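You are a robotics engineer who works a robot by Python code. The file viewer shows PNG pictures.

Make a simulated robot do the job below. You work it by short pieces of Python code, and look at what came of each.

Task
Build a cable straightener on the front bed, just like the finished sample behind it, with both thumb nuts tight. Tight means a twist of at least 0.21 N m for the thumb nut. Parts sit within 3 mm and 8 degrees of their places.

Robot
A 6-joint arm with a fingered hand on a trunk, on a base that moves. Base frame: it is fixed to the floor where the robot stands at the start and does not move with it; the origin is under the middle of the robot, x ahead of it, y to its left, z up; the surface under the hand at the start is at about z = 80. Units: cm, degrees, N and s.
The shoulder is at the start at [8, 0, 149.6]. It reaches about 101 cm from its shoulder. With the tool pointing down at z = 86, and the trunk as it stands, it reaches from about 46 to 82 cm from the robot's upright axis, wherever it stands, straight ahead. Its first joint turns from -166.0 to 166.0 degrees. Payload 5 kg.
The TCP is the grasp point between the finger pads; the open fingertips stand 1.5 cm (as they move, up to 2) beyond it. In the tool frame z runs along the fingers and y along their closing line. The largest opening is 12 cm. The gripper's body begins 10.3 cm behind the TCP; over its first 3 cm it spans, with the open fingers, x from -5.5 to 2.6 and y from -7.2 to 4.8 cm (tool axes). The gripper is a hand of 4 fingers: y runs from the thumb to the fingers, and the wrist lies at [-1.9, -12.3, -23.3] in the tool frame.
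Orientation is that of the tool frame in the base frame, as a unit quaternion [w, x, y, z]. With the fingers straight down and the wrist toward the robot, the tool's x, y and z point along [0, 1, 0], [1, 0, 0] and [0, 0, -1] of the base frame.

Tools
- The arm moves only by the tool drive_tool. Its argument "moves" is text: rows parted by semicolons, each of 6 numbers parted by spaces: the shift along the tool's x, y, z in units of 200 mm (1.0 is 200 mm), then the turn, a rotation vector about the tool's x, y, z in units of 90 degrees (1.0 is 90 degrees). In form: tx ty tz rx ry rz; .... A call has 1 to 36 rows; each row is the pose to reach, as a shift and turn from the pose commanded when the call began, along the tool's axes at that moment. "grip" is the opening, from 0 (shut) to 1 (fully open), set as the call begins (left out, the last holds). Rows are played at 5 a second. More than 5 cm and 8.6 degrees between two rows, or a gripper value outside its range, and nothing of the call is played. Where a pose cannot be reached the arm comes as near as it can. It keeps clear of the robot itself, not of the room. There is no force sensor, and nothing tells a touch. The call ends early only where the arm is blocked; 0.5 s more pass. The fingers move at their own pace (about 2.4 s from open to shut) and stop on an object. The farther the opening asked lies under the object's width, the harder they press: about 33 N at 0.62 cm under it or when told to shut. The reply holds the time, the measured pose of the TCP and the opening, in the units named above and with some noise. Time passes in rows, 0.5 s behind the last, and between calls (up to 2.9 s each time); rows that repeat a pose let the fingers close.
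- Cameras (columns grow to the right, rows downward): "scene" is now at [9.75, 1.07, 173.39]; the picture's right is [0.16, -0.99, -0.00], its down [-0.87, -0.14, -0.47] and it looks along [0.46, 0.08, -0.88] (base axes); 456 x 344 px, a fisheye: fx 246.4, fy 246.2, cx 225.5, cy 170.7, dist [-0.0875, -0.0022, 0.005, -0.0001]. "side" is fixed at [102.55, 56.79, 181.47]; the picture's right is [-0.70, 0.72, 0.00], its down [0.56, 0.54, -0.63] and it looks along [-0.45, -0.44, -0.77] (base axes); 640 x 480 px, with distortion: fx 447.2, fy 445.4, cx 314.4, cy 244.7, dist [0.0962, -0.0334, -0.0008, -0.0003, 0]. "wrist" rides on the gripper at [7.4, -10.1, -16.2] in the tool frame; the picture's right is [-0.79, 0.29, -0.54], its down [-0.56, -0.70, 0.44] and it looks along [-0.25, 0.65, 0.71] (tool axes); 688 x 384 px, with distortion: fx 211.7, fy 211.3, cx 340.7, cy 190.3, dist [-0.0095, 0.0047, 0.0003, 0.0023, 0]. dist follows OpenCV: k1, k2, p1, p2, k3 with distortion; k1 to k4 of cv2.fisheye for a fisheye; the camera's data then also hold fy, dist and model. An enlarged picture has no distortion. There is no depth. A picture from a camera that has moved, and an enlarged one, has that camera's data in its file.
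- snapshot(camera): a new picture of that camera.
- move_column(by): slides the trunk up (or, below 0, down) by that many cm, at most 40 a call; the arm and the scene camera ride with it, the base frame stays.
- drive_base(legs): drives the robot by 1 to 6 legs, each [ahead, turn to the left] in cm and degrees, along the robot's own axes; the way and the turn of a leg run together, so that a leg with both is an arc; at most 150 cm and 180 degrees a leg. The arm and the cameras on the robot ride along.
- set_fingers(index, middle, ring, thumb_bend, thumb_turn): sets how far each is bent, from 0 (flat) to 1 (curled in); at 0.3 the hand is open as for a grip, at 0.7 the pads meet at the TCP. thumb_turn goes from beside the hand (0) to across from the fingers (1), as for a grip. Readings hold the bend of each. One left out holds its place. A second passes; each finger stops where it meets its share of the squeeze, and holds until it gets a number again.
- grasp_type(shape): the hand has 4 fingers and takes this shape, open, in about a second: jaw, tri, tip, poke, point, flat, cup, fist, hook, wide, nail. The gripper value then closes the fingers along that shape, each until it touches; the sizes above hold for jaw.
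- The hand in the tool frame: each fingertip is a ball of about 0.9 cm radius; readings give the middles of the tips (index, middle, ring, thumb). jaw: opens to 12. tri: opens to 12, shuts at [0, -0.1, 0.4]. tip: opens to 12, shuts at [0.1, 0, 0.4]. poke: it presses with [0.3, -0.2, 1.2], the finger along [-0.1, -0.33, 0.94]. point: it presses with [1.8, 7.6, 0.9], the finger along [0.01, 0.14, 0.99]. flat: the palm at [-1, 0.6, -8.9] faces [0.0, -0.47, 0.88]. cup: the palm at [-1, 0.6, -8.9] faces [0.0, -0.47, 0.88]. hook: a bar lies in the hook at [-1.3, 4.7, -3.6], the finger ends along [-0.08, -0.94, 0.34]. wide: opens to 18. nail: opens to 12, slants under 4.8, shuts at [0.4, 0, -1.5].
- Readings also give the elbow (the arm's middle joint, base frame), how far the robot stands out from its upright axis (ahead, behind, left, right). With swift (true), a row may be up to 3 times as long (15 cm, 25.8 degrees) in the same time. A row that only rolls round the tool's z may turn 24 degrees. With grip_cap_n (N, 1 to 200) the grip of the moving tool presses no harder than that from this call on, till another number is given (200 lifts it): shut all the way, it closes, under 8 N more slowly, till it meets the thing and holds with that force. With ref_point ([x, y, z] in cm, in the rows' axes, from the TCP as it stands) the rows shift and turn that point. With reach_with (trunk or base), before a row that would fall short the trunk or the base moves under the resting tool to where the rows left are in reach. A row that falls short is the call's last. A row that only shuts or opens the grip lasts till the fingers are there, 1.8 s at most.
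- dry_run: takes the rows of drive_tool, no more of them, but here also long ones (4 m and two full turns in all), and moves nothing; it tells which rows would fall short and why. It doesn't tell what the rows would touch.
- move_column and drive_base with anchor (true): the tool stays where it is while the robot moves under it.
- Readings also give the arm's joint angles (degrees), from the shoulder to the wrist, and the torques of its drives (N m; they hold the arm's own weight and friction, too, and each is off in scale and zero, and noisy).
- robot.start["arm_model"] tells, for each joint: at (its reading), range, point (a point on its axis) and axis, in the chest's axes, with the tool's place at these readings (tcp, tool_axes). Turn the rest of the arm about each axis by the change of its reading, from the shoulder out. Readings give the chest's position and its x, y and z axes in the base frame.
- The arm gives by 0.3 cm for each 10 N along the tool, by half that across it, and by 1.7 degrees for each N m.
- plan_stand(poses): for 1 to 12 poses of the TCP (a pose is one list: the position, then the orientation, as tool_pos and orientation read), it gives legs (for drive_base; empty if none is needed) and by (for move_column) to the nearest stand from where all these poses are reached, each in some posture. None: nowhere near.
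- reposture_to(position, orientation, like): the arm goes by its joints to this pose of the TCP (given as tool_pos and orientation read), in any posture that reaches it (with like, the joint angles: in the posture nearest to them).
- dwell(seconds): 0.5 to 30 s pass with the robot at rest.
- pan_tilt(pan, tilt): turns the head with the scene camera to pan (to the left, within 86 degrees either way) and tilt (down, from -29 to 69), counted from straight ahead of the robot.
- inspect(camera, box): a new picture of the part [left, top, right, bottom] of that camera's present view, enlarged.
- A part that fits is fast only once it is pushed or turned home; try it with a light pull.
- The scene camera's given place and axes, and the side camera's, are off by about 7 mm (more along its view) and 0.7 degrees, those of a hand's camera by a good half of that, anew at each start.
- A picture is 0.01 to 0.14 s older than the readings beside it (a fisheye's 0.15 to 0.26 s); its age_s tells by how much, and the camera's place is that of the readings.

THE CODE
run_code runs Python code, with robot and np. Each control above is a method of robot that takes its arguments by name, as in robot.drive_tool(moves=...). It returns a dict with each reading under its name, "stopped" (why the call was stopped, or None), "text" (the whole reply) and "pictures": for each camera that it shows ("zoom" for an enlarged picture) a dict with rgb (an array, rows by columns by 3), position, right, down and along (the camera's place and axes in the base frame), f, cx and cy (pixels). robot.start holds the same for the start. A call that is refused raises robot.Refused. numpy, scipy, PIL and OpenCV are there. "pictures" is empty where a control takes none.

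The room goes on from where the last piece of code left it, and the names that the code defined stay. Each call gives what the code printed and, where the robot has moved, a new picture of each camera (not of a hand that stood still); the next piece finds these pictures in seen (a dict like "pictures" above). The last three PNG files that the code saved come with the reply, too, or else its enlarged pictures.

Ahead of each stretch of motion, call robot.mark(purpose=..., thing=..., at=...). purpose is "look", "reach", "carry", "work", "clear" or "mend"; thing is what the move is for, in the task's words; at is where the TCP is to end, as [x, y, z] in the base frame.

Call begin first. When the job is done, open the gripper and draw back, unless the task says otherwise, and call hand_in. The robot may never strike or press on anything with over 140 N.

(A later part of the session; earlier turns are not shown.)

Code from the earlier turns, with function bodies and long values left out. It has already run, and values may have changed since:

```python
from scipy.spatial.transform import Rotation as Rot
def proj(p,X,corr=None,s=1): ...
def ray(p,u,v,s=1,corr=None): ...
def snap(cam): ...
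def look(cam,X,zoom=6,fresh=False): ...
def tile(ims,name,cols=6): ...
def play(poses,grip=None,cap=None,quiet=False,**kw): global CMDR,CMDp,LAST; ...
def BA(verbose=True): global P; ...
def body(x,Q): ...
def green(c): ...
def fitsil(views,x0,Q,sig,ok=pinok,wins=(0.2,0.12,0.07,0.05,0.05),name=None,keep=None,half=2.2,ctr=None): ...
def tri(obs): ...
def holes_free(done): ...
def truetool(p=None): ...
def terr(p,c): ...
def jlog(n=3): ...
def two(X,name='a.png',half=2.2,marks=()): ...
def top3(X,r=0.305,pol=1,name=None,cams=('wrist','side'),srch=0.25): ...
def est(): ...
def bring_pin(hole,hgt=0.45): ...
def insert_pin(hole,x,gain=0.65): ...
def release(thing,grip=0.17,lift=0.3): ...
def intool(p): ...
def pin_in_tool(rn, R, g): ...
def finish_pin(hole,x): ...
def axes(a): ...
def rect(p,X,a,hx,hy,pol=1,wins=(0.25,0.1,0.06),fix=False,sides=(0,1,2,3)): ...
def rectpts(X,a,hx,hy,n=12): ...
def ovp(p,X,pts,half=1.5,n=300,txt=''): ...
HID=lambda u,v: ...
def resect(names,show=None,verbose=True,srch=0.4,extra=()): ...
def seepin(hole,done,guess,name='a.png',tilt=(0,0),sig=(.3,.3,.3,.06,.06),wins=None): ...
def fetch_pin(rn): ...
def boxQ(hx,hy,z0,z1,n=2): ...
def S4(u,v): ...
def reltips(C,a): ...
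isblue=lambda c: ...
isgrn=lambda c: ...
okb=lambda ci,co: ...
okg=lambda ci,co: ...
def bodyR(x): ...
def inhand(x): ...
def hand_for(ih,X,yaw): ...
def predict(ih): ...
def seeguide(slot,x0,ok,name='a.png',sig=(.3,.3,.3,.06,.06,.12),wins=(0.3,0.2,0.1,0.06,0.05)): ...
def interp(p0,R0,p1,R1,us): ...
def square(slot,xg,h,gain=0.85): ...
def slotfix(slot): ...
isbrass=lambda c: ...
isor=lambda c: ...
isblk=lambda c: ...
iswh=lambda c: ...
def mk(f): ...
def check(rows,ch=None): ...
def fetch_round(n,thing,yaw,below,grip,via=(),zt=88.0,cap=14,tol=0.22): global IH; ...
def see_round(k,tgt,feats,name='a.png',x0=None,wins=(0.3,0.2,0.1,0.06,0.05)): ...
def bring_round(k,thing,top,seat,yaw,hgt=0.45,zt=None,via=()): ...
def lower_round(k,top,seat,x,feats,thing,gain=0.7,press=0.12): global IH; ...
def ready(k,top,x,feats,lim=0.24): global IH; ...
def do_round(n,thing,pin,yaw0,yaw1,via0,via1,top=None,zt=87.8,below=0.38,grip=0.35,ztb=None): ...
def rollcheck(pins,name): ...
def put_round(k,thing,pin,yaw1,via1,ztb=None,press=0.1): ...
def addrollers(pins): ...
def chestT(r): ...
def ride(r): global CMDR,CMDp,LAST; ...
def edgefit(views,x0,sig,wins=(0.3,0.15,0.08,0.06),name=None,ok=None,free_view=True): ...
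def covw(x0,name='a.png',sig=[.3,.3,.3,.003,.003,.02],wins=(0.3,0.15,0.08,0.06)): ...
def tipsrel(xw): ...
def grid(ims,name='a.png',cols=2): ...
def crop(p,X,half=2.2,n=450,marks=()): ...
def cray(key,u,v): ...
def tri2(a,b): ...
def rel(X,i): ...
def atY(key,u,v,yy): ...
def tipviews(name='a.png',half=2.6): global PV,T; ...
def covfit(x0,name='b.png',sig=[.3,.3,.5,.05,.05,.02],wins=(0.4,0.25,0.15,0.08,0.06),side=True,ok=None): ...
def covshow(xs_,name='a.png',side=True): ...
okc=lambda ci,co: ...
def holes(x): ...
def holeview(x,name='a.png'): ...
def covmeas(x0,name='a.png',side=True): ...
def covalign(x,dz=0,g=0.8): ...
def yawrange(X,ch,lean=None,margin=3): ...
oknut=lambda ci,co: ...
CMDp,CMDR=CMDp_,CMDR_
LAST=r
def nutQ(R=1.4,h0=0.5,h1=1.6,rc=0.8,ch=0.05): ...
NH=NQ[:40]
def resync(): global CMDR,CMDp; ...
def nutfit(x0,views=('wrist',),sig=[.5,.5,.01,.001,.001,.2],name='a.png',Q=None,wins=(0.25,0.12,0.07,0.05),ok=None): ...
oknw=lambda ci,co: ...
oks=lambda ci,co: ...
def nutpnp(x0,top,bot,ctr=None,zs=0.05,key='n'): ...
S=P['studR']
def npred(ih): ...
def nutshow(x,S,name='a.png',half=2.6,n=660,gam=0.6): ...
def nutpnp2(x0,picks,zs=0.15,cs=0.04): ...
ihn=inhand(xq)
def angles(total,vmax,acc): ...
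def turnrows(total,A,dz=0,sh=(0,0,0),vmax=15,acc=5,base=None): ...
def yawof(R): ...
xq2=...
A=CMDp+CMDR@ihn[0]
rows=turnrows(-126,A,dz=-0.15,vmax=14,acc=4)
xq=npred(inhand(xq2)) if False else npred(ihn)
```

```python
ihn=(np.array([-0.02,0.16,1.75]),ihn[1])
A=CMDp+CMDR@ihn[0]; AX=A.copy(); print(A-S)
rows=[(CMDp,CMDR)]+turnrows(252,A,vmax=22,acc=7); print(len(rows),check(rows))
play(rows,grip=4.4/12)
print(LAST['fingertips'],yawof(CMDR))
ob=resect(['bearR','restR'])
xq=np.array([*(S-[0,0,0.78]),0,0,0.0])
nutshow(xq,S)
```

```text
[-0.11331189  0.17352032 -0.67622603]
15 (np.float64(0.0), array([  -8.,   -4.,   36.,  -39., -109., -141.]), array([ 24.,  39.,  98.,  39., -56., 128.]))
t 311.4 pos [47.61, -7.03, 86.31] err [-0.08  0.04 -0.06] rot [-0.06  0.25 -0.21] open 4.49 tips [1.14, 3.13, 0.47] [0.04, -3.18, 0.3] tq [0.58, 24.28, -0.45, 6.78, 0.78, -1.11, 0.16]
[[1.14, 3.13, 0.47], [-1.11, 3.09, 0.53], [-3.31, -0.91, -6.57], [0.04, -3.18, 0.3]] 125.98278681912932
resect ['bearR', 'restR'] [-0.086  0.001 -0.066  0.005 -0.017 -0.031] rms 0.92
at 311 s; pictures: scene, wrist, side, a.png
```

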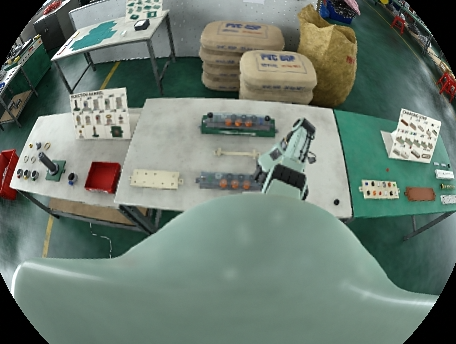

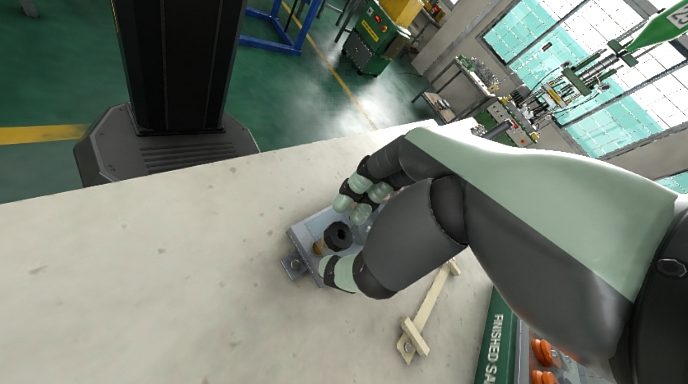

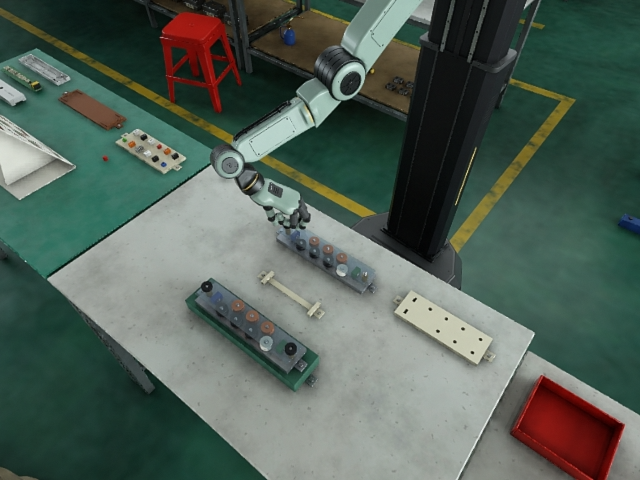

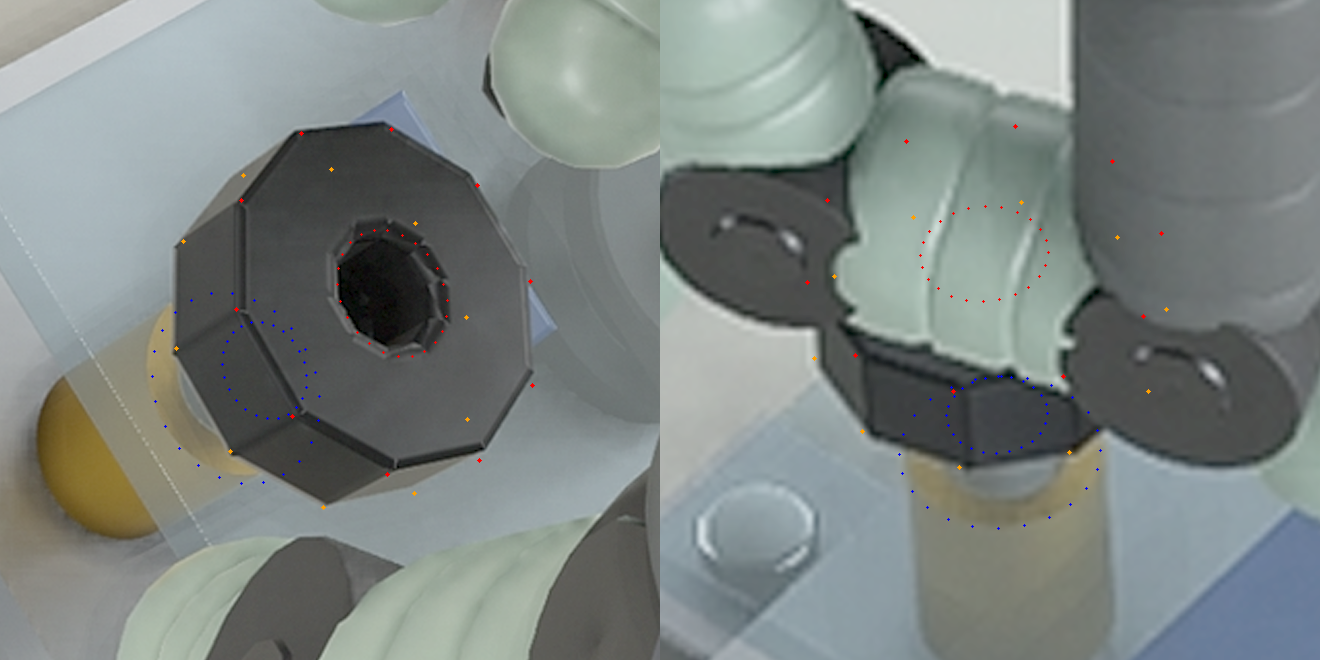

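```python
def nutz(S,z0,yaw0,name='b.png',cams=('side',)):
    x0=np.array([S[0],S[1],S[2]+z0,0,0,np.radians(yaw0)])
    ok=lambda ci,co:(ci.mean(-1)<70)&(co.mean(-1)>ci.mean(-1)+30)&~green(co)
    vw=[look(c,body(x0,np.array([0,0,0.8])),6) for c in cams]
    x,sd,nn,e=fitsil(vw,x0,NH,[.01,.01,.3,.001,.001,.2],ok=ok,wins=(0.15,0.1,0.06),name=name,half=2.4); print('nut z',round(x[2]-S[2],3),'+-',round(sd[2],3),'yaw',round(np.degrees(x[5]),1),nn,round(e,4)); return x
x1=nutz(S,-0.74,4); xw_=nutfit(x1,('wrist',),sig=[.3,.3,.01,.02,.02,.2],ok=oknw,name='c.png')
A=AX.copy()
rows=[(CMDp,CMDR)]+turnrows(-252,A,dz=-0.15,vmax=15,acc=4); print(len(rows),check(rows))
play(rows,grip=0,cap=15)
print(LAST['fingertips'],yawof(CMDR))
ob=resect(['bearR','restR'])
xq=npred(ihn); print(np.round(xq[:3]-S,2),np.round(np.degrees(xq[3:]),1))
nutshow(xq,S)
```

```text
nut z -0.821 +- 0.025 yaw 2.9 [64] 0.004
nut [47.62 -7.11 84.59] [ 0.2 -0.7  2.6] [200] 0.0038 inhand [0.05 0.06 1.78]
21 (np.float64(0.0), array([  -8.,   -4.,   36.,  -39., -109., -141.]), array([ 24.,  39.,  98.,  39., -55., 128.]))
t 317.5 pos [47.54, -6.99, 86.2] err [-0.13 -0.27 -0.02] rot [-0.58 -0.1  -0.14] open 1.79 tips [1.19, 1.82, 0.46] [0.17, -1.96, 0.34] tq [0.14, 18.54, -0.29, 7.63, -0.09, -0.15, 0.13]
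[[1.19, 1.82, 0.46], [-1.23, 1.58, 0.45], [-3.29, -0.47, -7.77], [0.17, -1.96, 0.34]] -126.01721318087066
resect ['bearR', 'restR'] [ 0.073  0.108  0.106  0.037 -0.021 -0.076] rms 7.7
[-0.16  0.02 -1.  ] [ 0.2  0.  -0.2]
at 317 s; pictures: scene, wrist, side, b.png, c.png, a.png
```

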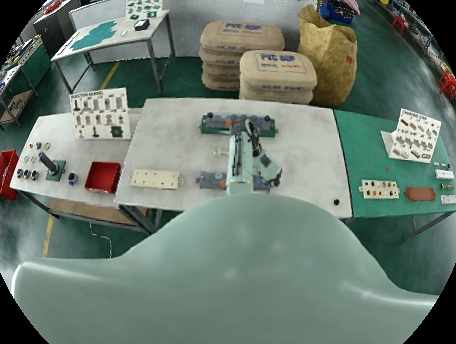

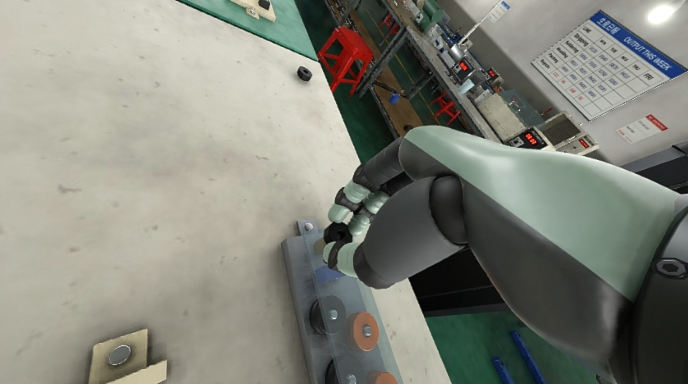

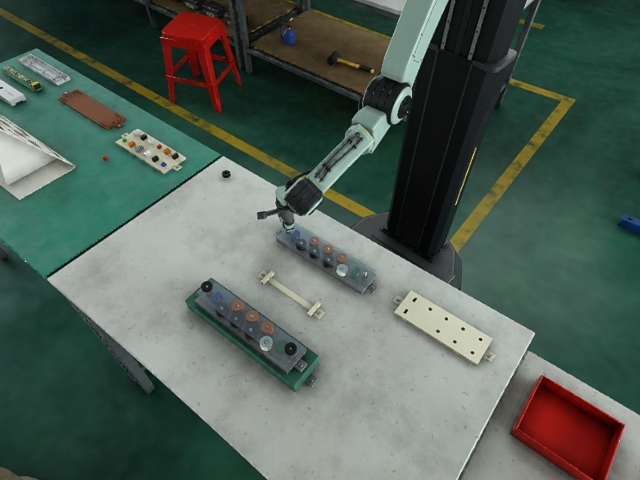

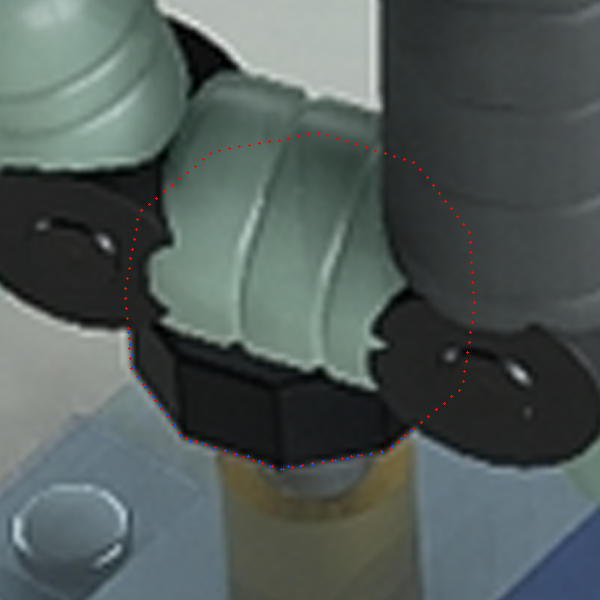

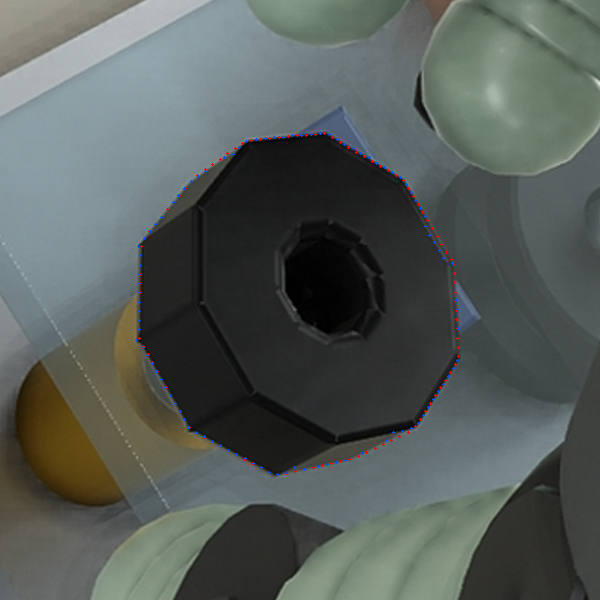

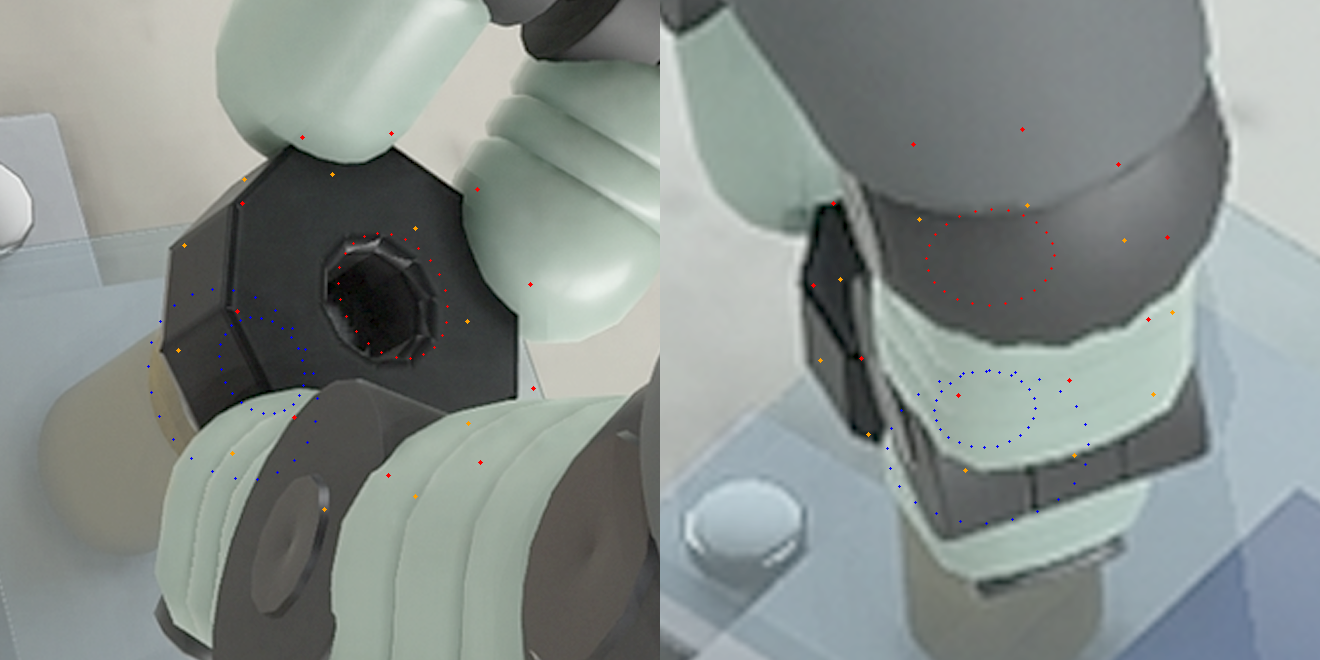

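```python
snap('side'); x2=nutz(S,-0.95,-3)
ob=resect(['bearR','restR'])
xw_=nutfit(x2,('wrist',),sig=[.3,.3,.01,.02,.02,.2],ok=oknw,name='c.png')
r=robot.snapshot(camera='side'); print({k:v for k,v in r.items() if k not in('pictures','text')})
```

```text
nut z -0.894 +- 0.029 yaw 0.4 [46] 0.0036
resect ['bearR', 'restR'] [ 0.073  0.108  0.106  0.037 -0.021 -0.076] rms 7.71
nut [47.73 -6.98 84.4 ] [-0.4  0.4 -2.8] [93] 0.0049 inhand [ 0.13 -0.03  1.64]
{'stopped': None, 'taken': ''}
at 317 s; pictures: b.png, c.png
```

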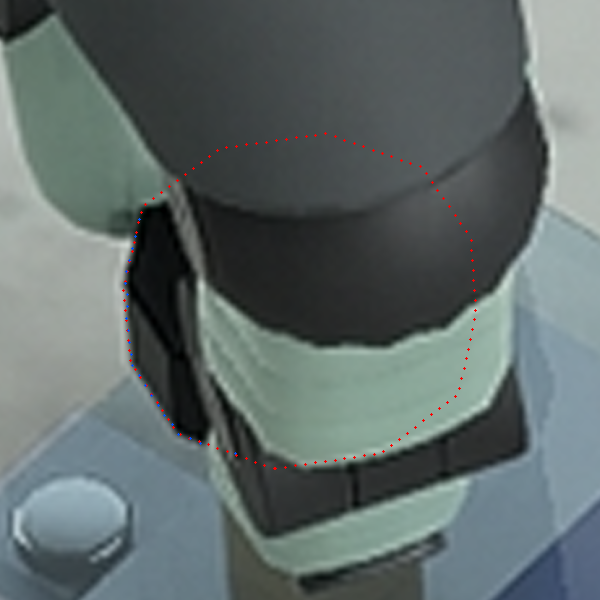

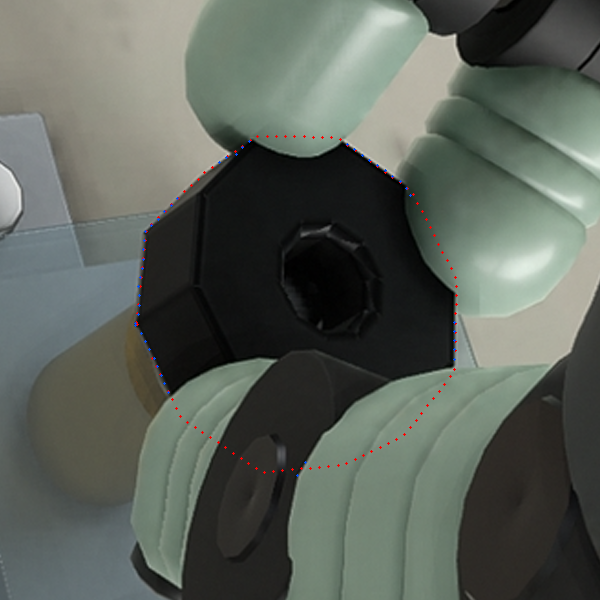

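```python
def back(total=252,grip=4.4/12):
    rows=[(CMDp,CMDR)]+turnrows(total,AX,vmax=21,acc=7)
    play(rows,grip=grip)
def fwd(total=252,dz=-0.0875,cap=12,close=True,vmax=15):
    rows=([(CMDp,CMDR)] if close else [])+turnrows(-total,AX,dz=dz,vmax=vmax,acc=4)
    play(rows,grip=0 if close else None,cap=cap if close else None); print(LAST['fingertips'],round(yawof(CMDR)))
zz=-0.9
for i in range(2):
    back(); x1=nutz(S,zz,2,name=None); zz=x1[2]-S[2]
    ob=resect(['bearR','restR']); xw_=nutfit(x1,('wrist',),sig=[.3,.3,.01,.02,.02,.2],ok=oknw,name='c%d.png'%i)
    fwd(); zz-=0.08
snap('side'); x2=nutz(S,zz,0)
```

```text
t 322.9 pos [47.62, -7.12, 86.19] err [-0.07 -0.05 -0.03] rot [ 0.01  0.4  -0.25] open 4.47 tips [1.12, 3.15, 0.52] [0.03, -3.34, 0.36] tq [-0.05, 23.01, -0.85, 6.6, 0.8, -0.87, 0.09]
nut z -0.903 +- 0.026 yaw -2.5 [64] 0.0046
resect ['bearR', 'restR'] [ 0.069  0.011 -0.049  0.005  0.007 -0.05 ] rms 0.89
nut [47.61 -7.13 84.52] [ 0.3 -0.9 -2.6] [209] 0.0041 inhand [0.05 0.12 1.76]
t 329.1 pos [47.55, -6.93, 86.09] err [-0.12 -0.21 -0.04] rot [-0.54 -0.36 -0.61] open 1.83 tips [1.15, 1.68, 0.51] [0.08, -1.84, 0.27] tq [-1.59, 19.46, -0.31, 8.64, -0.01, -0.89, -0.07]
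[[1.15, 1.68, 0.51], [-1.18, 1.78, 0.4], [-3.32, -0.49, -7.79], [0.08, -1.84, 0.27]] -126
t 334.7 pos [47.64, -7.1, 86.24] err [-0.05 -0.03  0.11] rot [-0.21  0.33 -0.36] open 4.56 tips [1.13, 3.07, 0.4] [-0.07, -3.25, 0.32] tq [0.65, 24.32, -1.19, 7.04, 0.99, -0.96, 0.16]
nut z -1.001 +- 0.022 yaw 5.1 [64] 0.0028
resect ['bearR', 'restR'] [-0.027  0.035 -0.083 -0.004 -0.006 -0.033] rms 0.78
nut [47.61 -7.09 84.36] [ 0.  -1.4  5.1] [216] 0.0036 inhand [0.01 0.18 1.81]
t 341.0 pos [47.47, -6.88, 86.0] err [-0.2  -0.16 -0.04] rot [-0.51  0.11 -0.62] open 1.91 tips [1.07, 1.83, 0.46] [0.1, -1.95, 0.29] tq [0.07, 20.14, -0.67, 7.74, -0.2, -0.11, 0.09]
[[1.07, 1.83, 0.46], [-1.18, 1.66, 0.46], [-3.25, -0.55, -7.75], [0.1, -1.95, 0.29]] -126
nut z -1.069 +- 0.03 yaw 5.9 [49] 0.0039
at 341 s; pictures: scene, wrist, side, c0.png, c1.png, b.png
```

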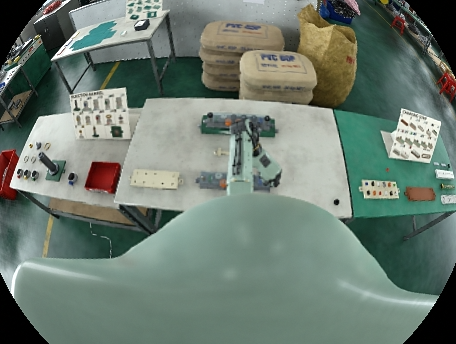

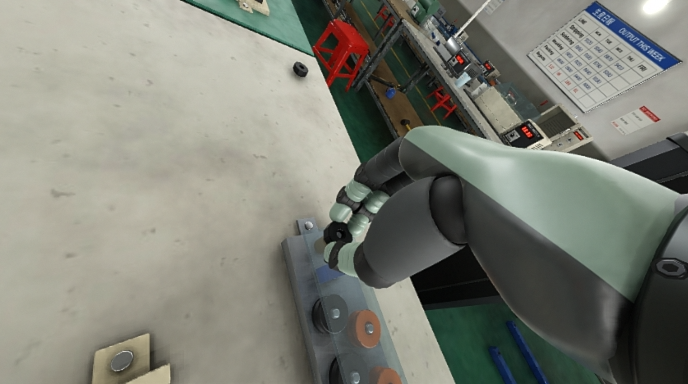

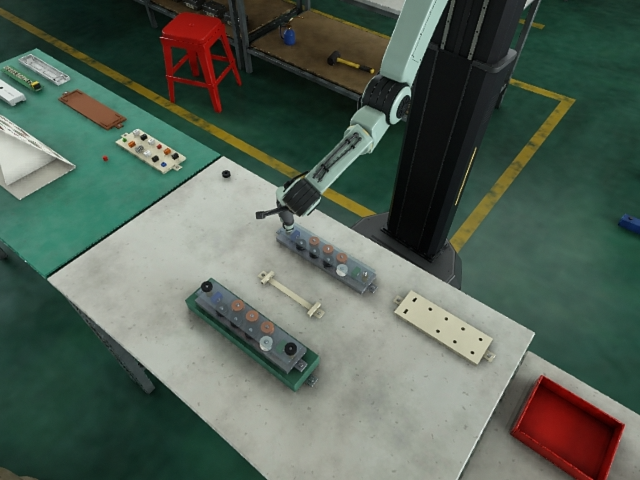

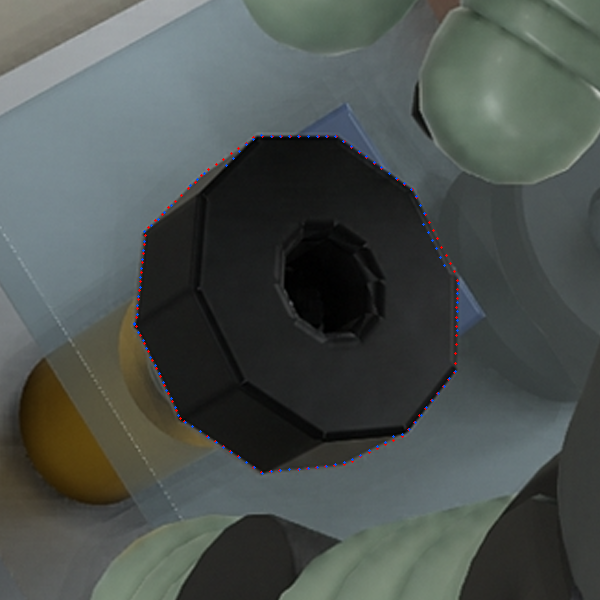

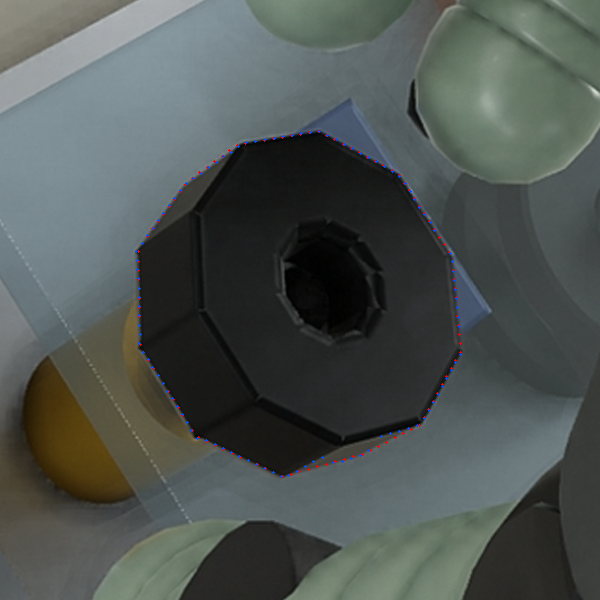

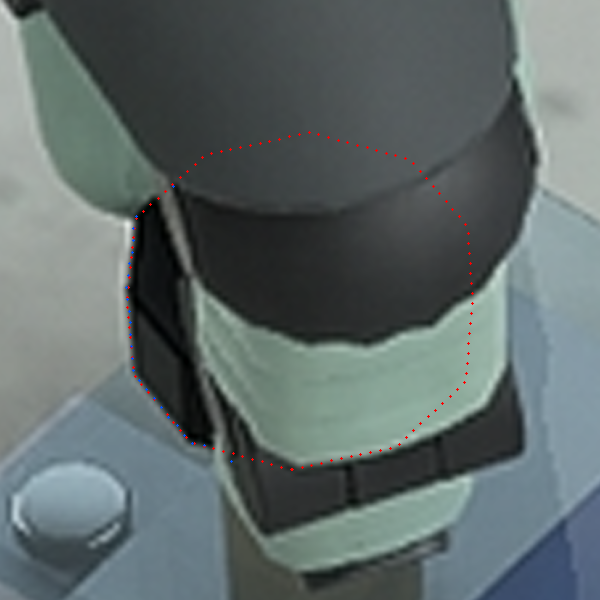

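```python
back(); x1=nutz(S,-1.09,3,name=None)
ob=resect(['bearR','restR']); xw_=nutfit(x1,('wrist',),sig=[.3,.3,.01,.02,.02,.2],ok=oknw,name=None)
def relyaw(name=None):
    """the nut's angle in the hand, from the wrist camera alone"""
    snap('wrist'); t_,R_=truetool(); hy=yawof(R_); X=t_+R_@np.array([0.03,0.13,1.78]); best=None
    vw=[look('wrist',X+[0,0,.8],6)]
    for d in (-15,-8,0,8,15):
        x,sd,nn,e=fitsil(vw,[*X,0,0,np.radians((hy-126+d+18)%36-18)],NH,[.3,.3,.02,.005,.005,.3],ok=oknw,wins=(0.25,0.12,0.07,0.05))
        sc=e*100/max(nn[0],1)**2
        if best is None or sc<best[0]: best=(sc,x,nn,e)
    x=best[1]
    if name: fitsil(vw,x,NH,[.3,.3,.02,.005,.005,.3],ok=oknw,wins=(0.05,),name=name,half=2.6)
    ry=(np.degrees(x[5])-(hy-126)+18)%36-18; print('nut angle in hand',round(ry,1),best[2],round(best[3],4),'inhand',np.round(inhand(x)[0],2),'hand yaw',round(hy,1)); return ry
relyaw()
fwd(144,dz=-0.04); relyaw('a.png'); snap('side'); x2=nutz(S,-1.13,3)
```

```text
t 346.4 pos [47.72, -7.14, 86.05] err [ 0.03 -0.07  0.01] rot [-0.1   0.   -0.47] open 4.55 tips [1.16, 3.12, 0.42] [-0.05, -3.18, 0.34] tq [1.1, 24.02, -0.77, 7.45, 0.76, -0.92, 0.14]
nut z -1.082 +- 0.023 yaw 4.3 [63] 0.0022
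resect ['bearR', 'restR'] [-0.208  0.034 -0.141 -0.019 -0.017  0.005] rms 0.47
nut [47.61 -7.04 84.22] [ 0.2 -2.1  4.8] [211] 0.0056 inhand [-0.07  0.21  1.77]
nut angle in hand 5.2 [217] 0.0033 inhand [-0.03  0.15  1.69] hand yaw 125.5
t 350.8 pos [47.42, -7.07, 85.99] err [ 0.08 -0.23 -0.01] rot [ 0.23 -0.12 -0.64] open 1.8 tips [1.24, 1.69, 0.56] [-0.11, -1.91, 0.28] tq [-0.76, 9.57, -1.18, 11.06, 0.33, 1.31, 0.14]
[[1.24, 1.69, 0.56], [-1.14, 1.88, 0.4], [-3.27, -0.54, -7.84], [-0.11, -1.91, 0.28]] -18
nut angle in hand 15.9 [104] 0.004 inhand [-0.01  0.11  1.7 ] hand yaw -18.7
nut z -1.06 +- 0.024 yaw 11.1 [100] 0.0146
at 351 s; pictures: scene, wrist, side, a.png, b.png
```

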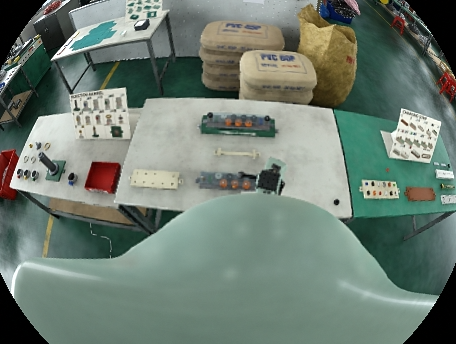

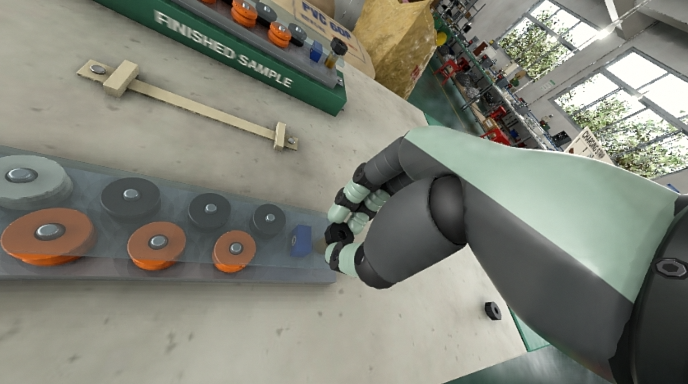

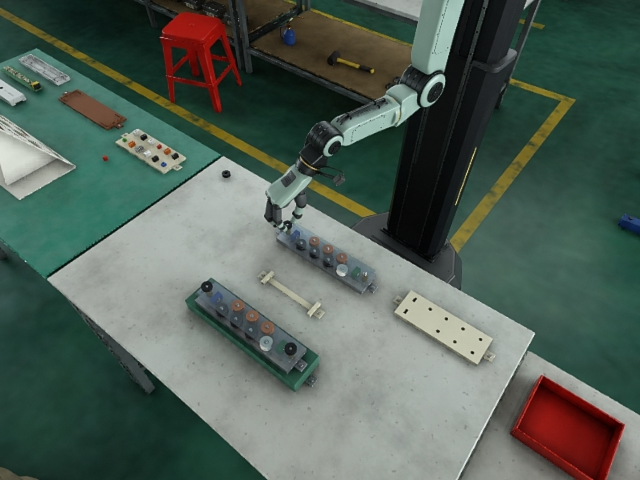

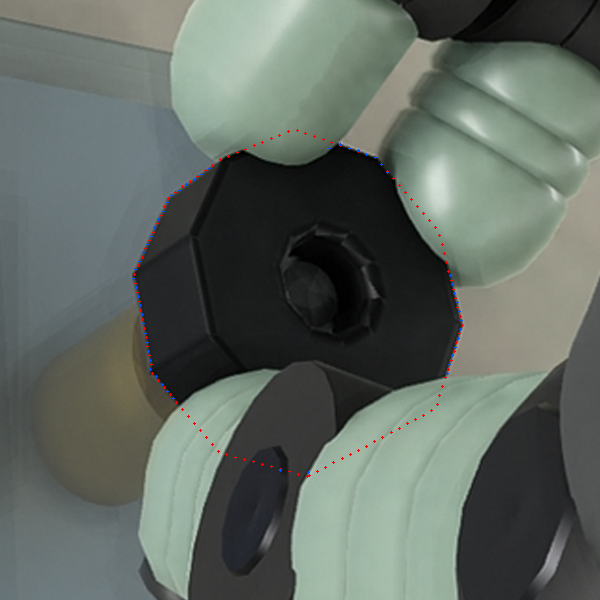

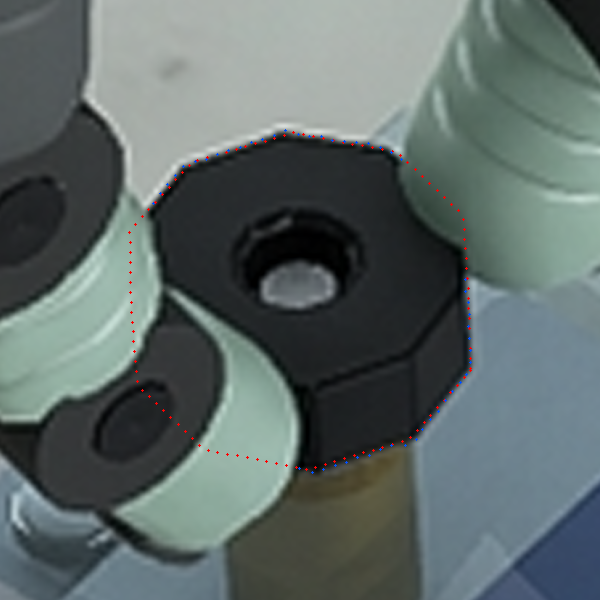

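```python
ims=[];KS={}
for n,X in (('mine',S+[0,0,0.4]),('sR',P['sstudR']+[0,0,0.3]),('sL',P['sstudL']+[0,0,0.3])):
    p=look('side',X,6); im,M=crop(p,X,0.9,450); ims.append((255*(im/255.)**0.6).astype(np.uint8)); t,d=ray(p,*proj(p,X)); print(n,'elev',np.degrees(np.arcsin(-d[2])),'px per cm depth',(proj(p,X-[0,0,1])-proj(p,X))@M[:,:2].T)
tile(ims,'a.png')
for n in ('sstudR','sstudL'):
    x0=np.array([*(P[n]-[0,0,1.15]),0,0,0.]); best=None; vw=[look('side',P[n],6)]
    for yw in (0,12,24):
        x0[5]=np.radians(yw); x,sd,nn,e=fitsil(vw,x0,NH,[.01,.01,.3,.001,.001,.4],ok=lambda ci,co:(ci.mean(-1)<70)&(co.mean(-1)>ci.mean(-1)+20),wins=(0.2,0.1,0.06))
        if best is None or e<best[1]: best=(x,e,nn)
    print(n,np.round(best[0][:3]-P[n],3),best[1:],P[n])
```

```text
mine elev 48.37485829313595 px per cm depth [ 13.16924754 164.74765313]
sR elev 53.971650090218155 px per cm depth [ 47.88394231 137.93438678]
sL elev 63.98101161744995 px per cm depth [ 11.70446811 110.85443558]
sstudR [ 1.500e-02 -1.000e-03 -1.217e+00] (np.float64(0.00530675865285554), [218]) [77.46078746 -4.18230423 89.36073216]
sstudL [ 0.    0.   -1.26] (np.float64(0.005698777175394026), [227]) [74.88420807 22.46715766 89.36022736]
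at 351 s; pictures: a.png
```

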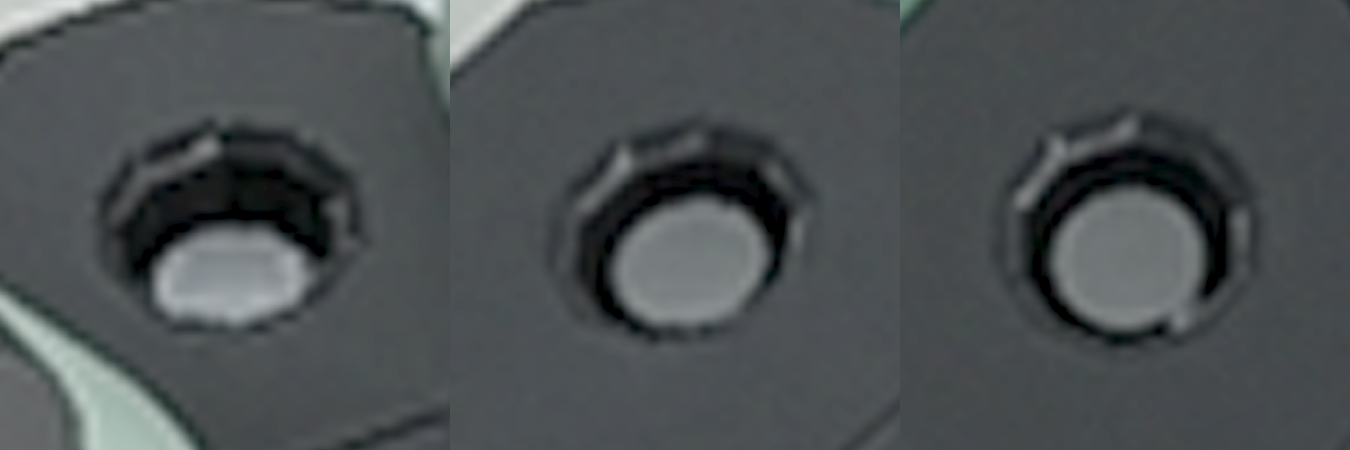

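```python
fwd(108,dz=0,close=False); relyaw()
back(); relyaw()
fwd(144,dz=0); relyaw('c.png')
def depthview(S,name='a.png'):
    snap('side'); ims=[]
    for n,X in (('mine',S+[0,0,0.4]),('sR',P['sstudR']+[0,0,0.3])):
        p=look('side',X,6); im,M=crop(p,X,0.9,450); ims.append((255*(im/255.)**0.6).astype(np.uint8))
    tile(ims,name)
depthview(S); x2=nutz(S,-1.13,11,name=None)
```

```text
t 353.2 pos [47.7, -6.88, 85.91] err [ 0.03 -0.16 -0.09] rot [-0.29  0.04 -0.25] open 1.86 tips [1.07, 1.73, 0.52] [0.0, -2.02, 0.39] tq [-0.32, 20.12, -0.97, 9.42, -0.51, -0.51, 0.05]
[[1.07, 1.73, 0.52], [-1.26, 1.86, 0.46], [-3.27, -0.54, -7.84], [0.0, -2.02, 0.39]] -126
nut angle in hand 15.2 [102] 0.0042 inhand [0.04 0.07 1.7 ] hand yaw -126.2
t 358.7 pos [47.52, -7.06, 85.96] err [-0.17  0.01 -0.04] rot [ 0.15  0.33 -0.47] open 4.5 tips [1.18, 3.15, 0.49] [0.04, -3.15, 0.27] tq [0.62, 23.92, -1.04, 7.25, 0.78, -0.88, 0.25]
nut angle in hand 15.1 [225] 0.0034 inhand [-0.04  0.    1.81] hand yaw 125.5
t 363.1 pos [47.52, -6.95, 86.03] err [ 0.18 -0.11  0.03] rot [ 0.22 -0.12 -0.23] open 1.79 tips [1.24, 1.63, 0.56] [-0.12, -2.0, 0.29] tq [-0.85, 7.74, -1.56, 10.42, 0.53, 0.7, 0.18]
[[1.24, 1.63, 0.56], [-1.14, 1.69, 0.48], [-3.25, -0.53, -7.87], [-0.12, -2.0, 0.29]] -18
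nut angle in hand 15.8 [97] 0.0035 inhand [-0.08  0.01  1.77] hand yaw -18.4
nut z -1.162 +- 0.026 yaw 14.1 [98] 0.0132
at 363 s; pictures: scene, wrist, side, c.png, a.png
```

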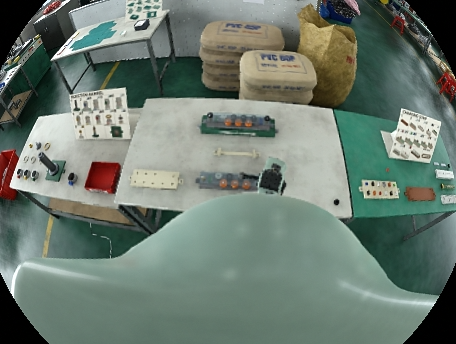

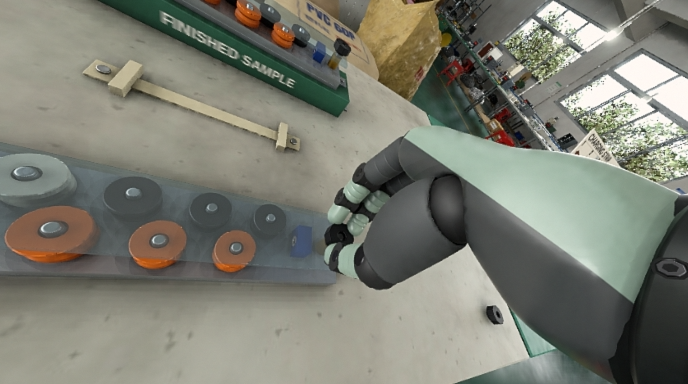

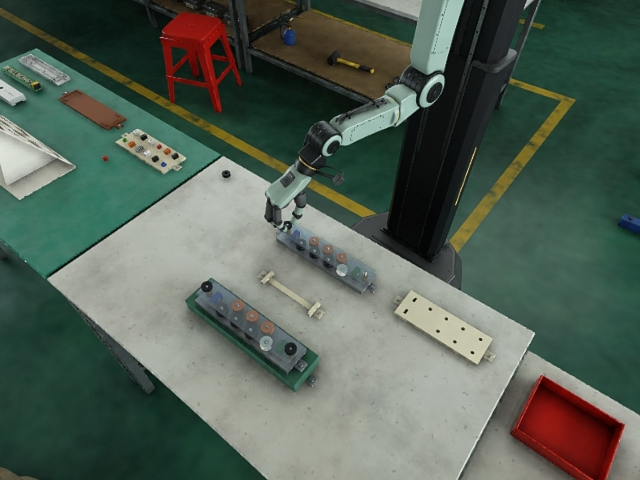

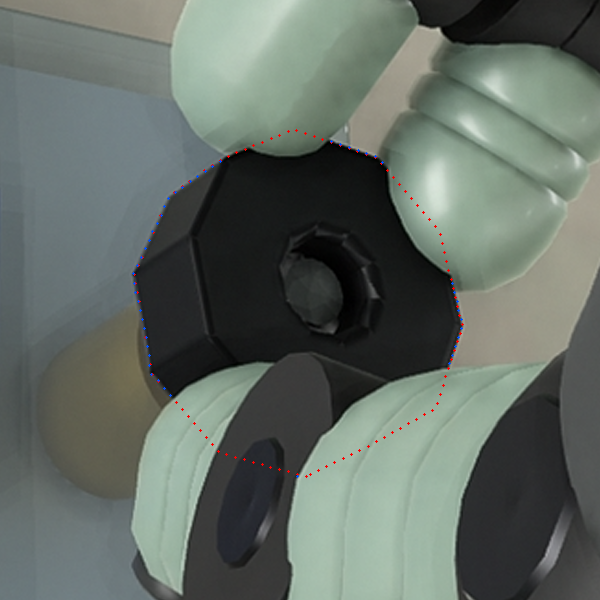

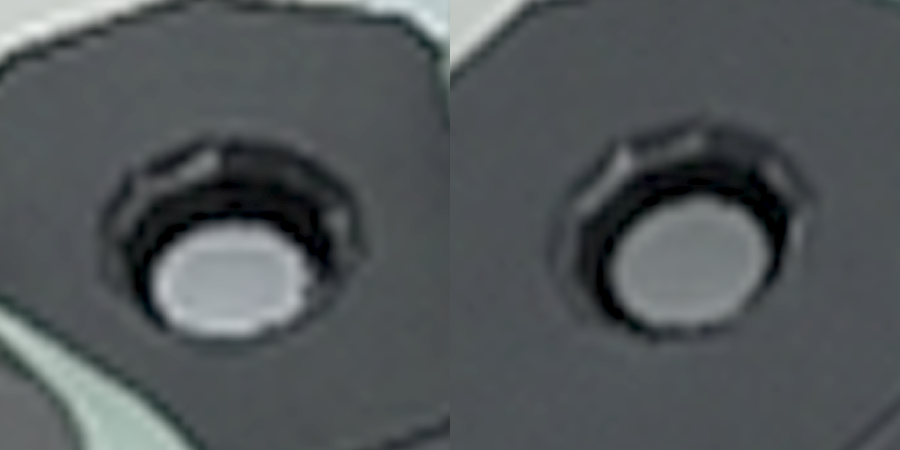

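```python
fwd(54,dz=0,close=False,vmax=10); a1=relyaw('c.png')
if abs((a1-15.6+18)%36-18)<2.5:
    fwd(54,dz=0,close=False,vmax=10); a1=relyaw('c.png')
```

```text
t 365.2 pos [47.54, -6.94, 86.02] err [ 0.07 -0.24  0.02] rot [-0.11 -0.19 -0.39] open 1.87 tips [1.19, 1.65, 0.41] [0.12, -1.99, 0.32] tq [-1.26, 14.16, -1.03, 9.72, -0.06, 0.35, -0.03]
[[1.19, 1.65, 0.41], [-1.14, 1.69, 0.48], [-3.25, -0.53, -7.87], [0.12, -1.99, 0.32]] -72
nut angle in hand 12.7 [96] 0.0041 inhand [-0.01  0.05  1.78] hand yaw -72.5
at 365 s; pictures: scene, wrist, side, c.png
```

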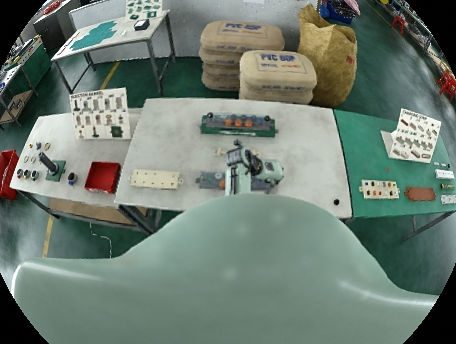

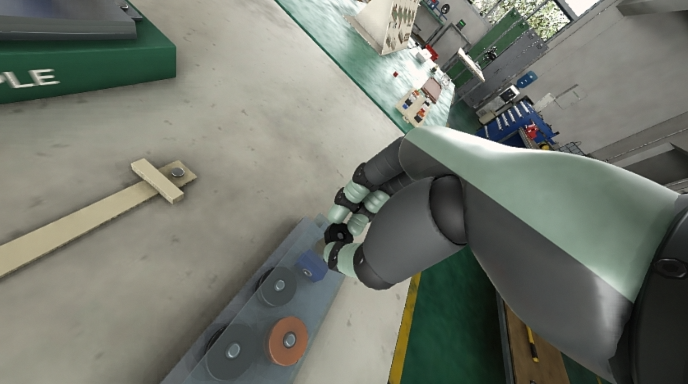

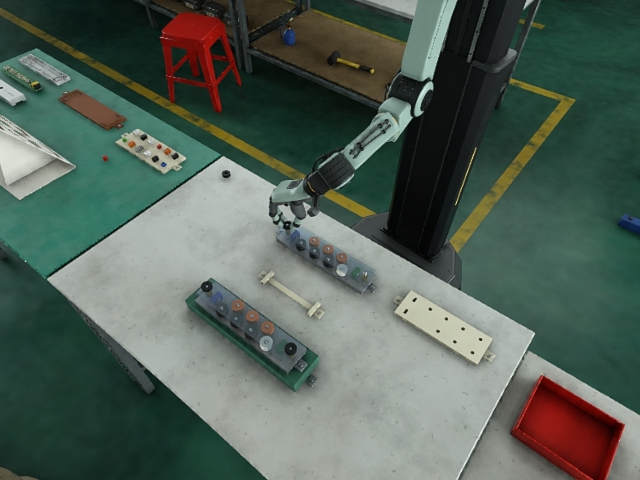

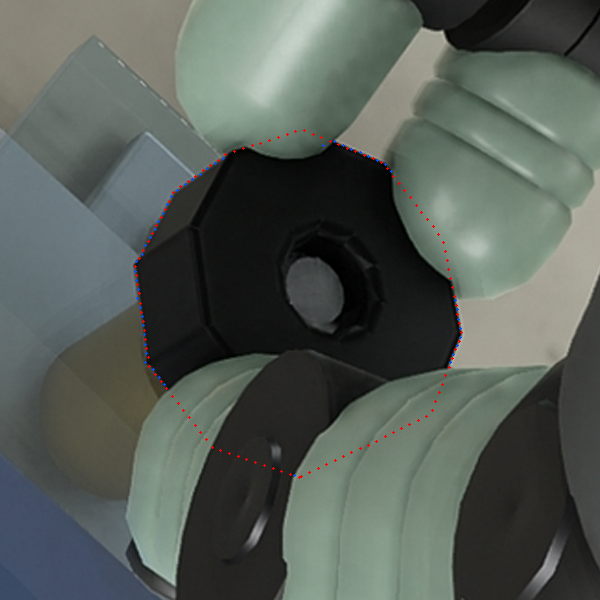

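```python
fwd(54,dz=0,close=False,vmax=10); a1=relyaw('c.png')
```

```text
t 367.2 pos [47.68, -7.05, 85.9] err [ 0.01 -0.33 -0.1 ] rot [-0.11 -0.14 -0.36] open 1.83 tips [1.19, 1.65, 0.41] [0.12, -1.99, 0.32] tq [-0.78, 19.52, -0.75, 8.45, 0.27, -0.69, -0.06]
[[1.19, 1.65, 0.41], [-1.14, 1.69, 0.48], [-3.25, -0.53, -7.87], [0.12, -1.99, 0.32]] -126
nut angle in hand 12.4 [96] 0.0037 inhand [0.   0.03 1.78] hand yaw -126.5
at 367 s; pictures: scene, wrist, side, c.png
```

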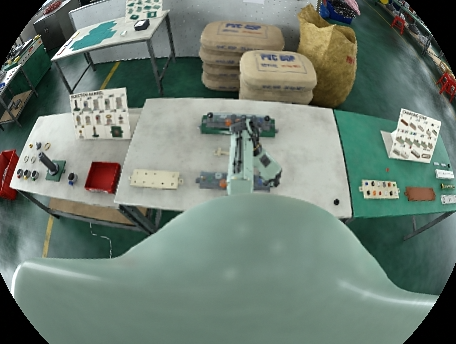

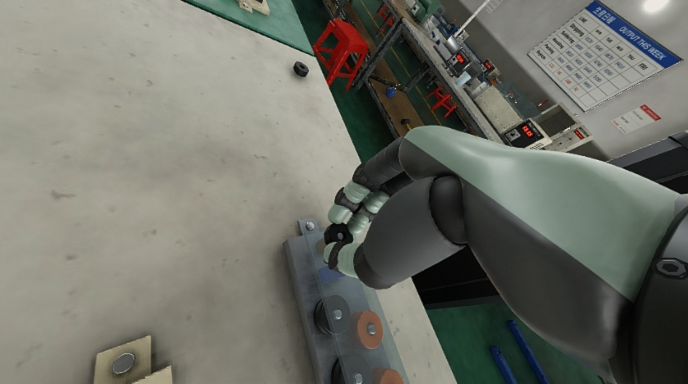

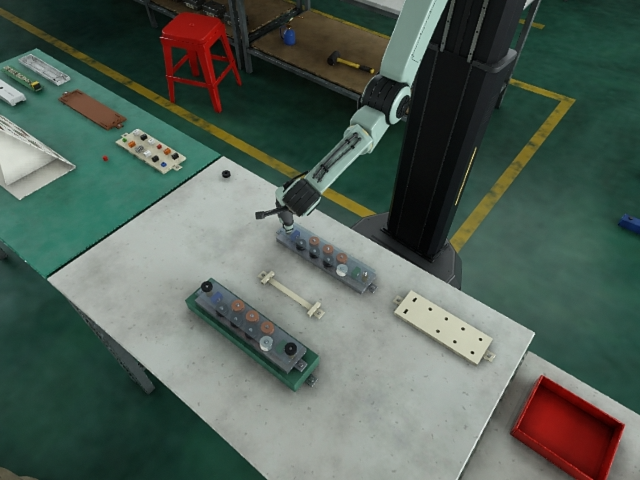

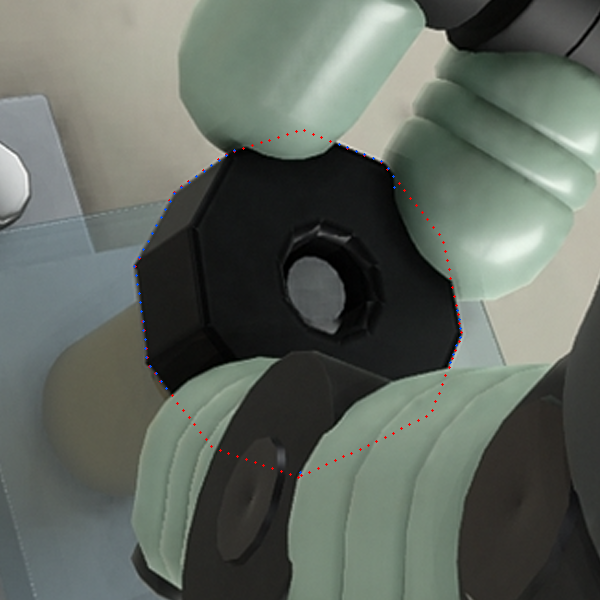

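```python
back(216); a0=relyaw()
close=True
for i in range(4):
    fwd(45,dz=0,close=close,vmax=10); a1=relyaw('c.png'); d=(a1-a0+18)%36-18
    if abs(d)>(9 if close else 4) or LAST['joint torques'][6]>0.4 or LAST['fingertips'][3][0]<-0.22: break
    close=False; a0=a1
```

```text
t 372.2 pos [47.53, -7.29, 86.04] err [-0.03 -0.17  0.04] rot [ 0.06  0.1  -0.23] open 4.48 tips [1.07, 3.07, 0.5] [0.01, -3.21, 0.28] tq [0.49, 20.51, -0.62, 8.25, 1.21, -0.35, 0.17]
nut angle in hand 10.9 [226] 0.003 inhand [-0.17  0.2   1.87] hand yaw 89.6
t 375.0 pos [47.35, -7.09, 86.07] err [-0.05 -0.03  0.07] rot [ 0.05  0.34 -0.28] open 1.9 tips [1.24, 1.69, 0.57] [0.03, -1.99, 0.33] tq [1.81, 17.09, -0.85, 11.21, 1.39, 1.18, 0.09]
[[1.24, 1.69, 0.57], [-1.27, 1.94, 0.45], [-3.32, -0.42, -7.73], [0.03, -1.99, 0.33]] 45
nut angle in hand 16.6 [116] 0.0042 inhand [-0.13  0.05  1.78] hand yaw 44.6
t 376.9 pos [47.45, -6.93, 86.02] err [ 0.12 -0.02  0.02] rot [ 0.09 -0.06 -0.32] open 1.79 tips [1.1, 1.8, 0.55] [-0.02, -1.96, 0.32] tq [2.53, 10.0, -0.52, 9.51, -0.52, 1.05, -0.04]
[[1.1, 1.8, 0.55], [-1.27, 1.94, 0.45], [-3.32, -0.42, -7.73], [-0.02, -1.96, 0.32]] 0
nut angle in hand 16.3 [109] 0.004 inhand [-0.08  0.11  1.78] hand yaw -0.4
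t 378.6 pos [47.49, -6.76, 86.05] err [ 0.1  -0.01  0.05] rot [-0.14 -0.34 -0.44] open 1.79 tips [1.09, 1.68, 0.48] [-0.14, -1.88, 0.32] tq [1.84, 8.4, -0.78, 9.01, -1.28, -0.43, -0.15]
[[1.09, 1.68, 0.48], [-1.27, 1.94, 0.45], [-3.32, -0.42, -7.73], [-0.14, -1.88, 0.32]] -45
nut angle in hand -10.6 [97] 0.0037 inhand [-0.16  0.07  1.77] hand yaw -45.6
at 379 s; pictures: scene, wrist, side, c.png
```

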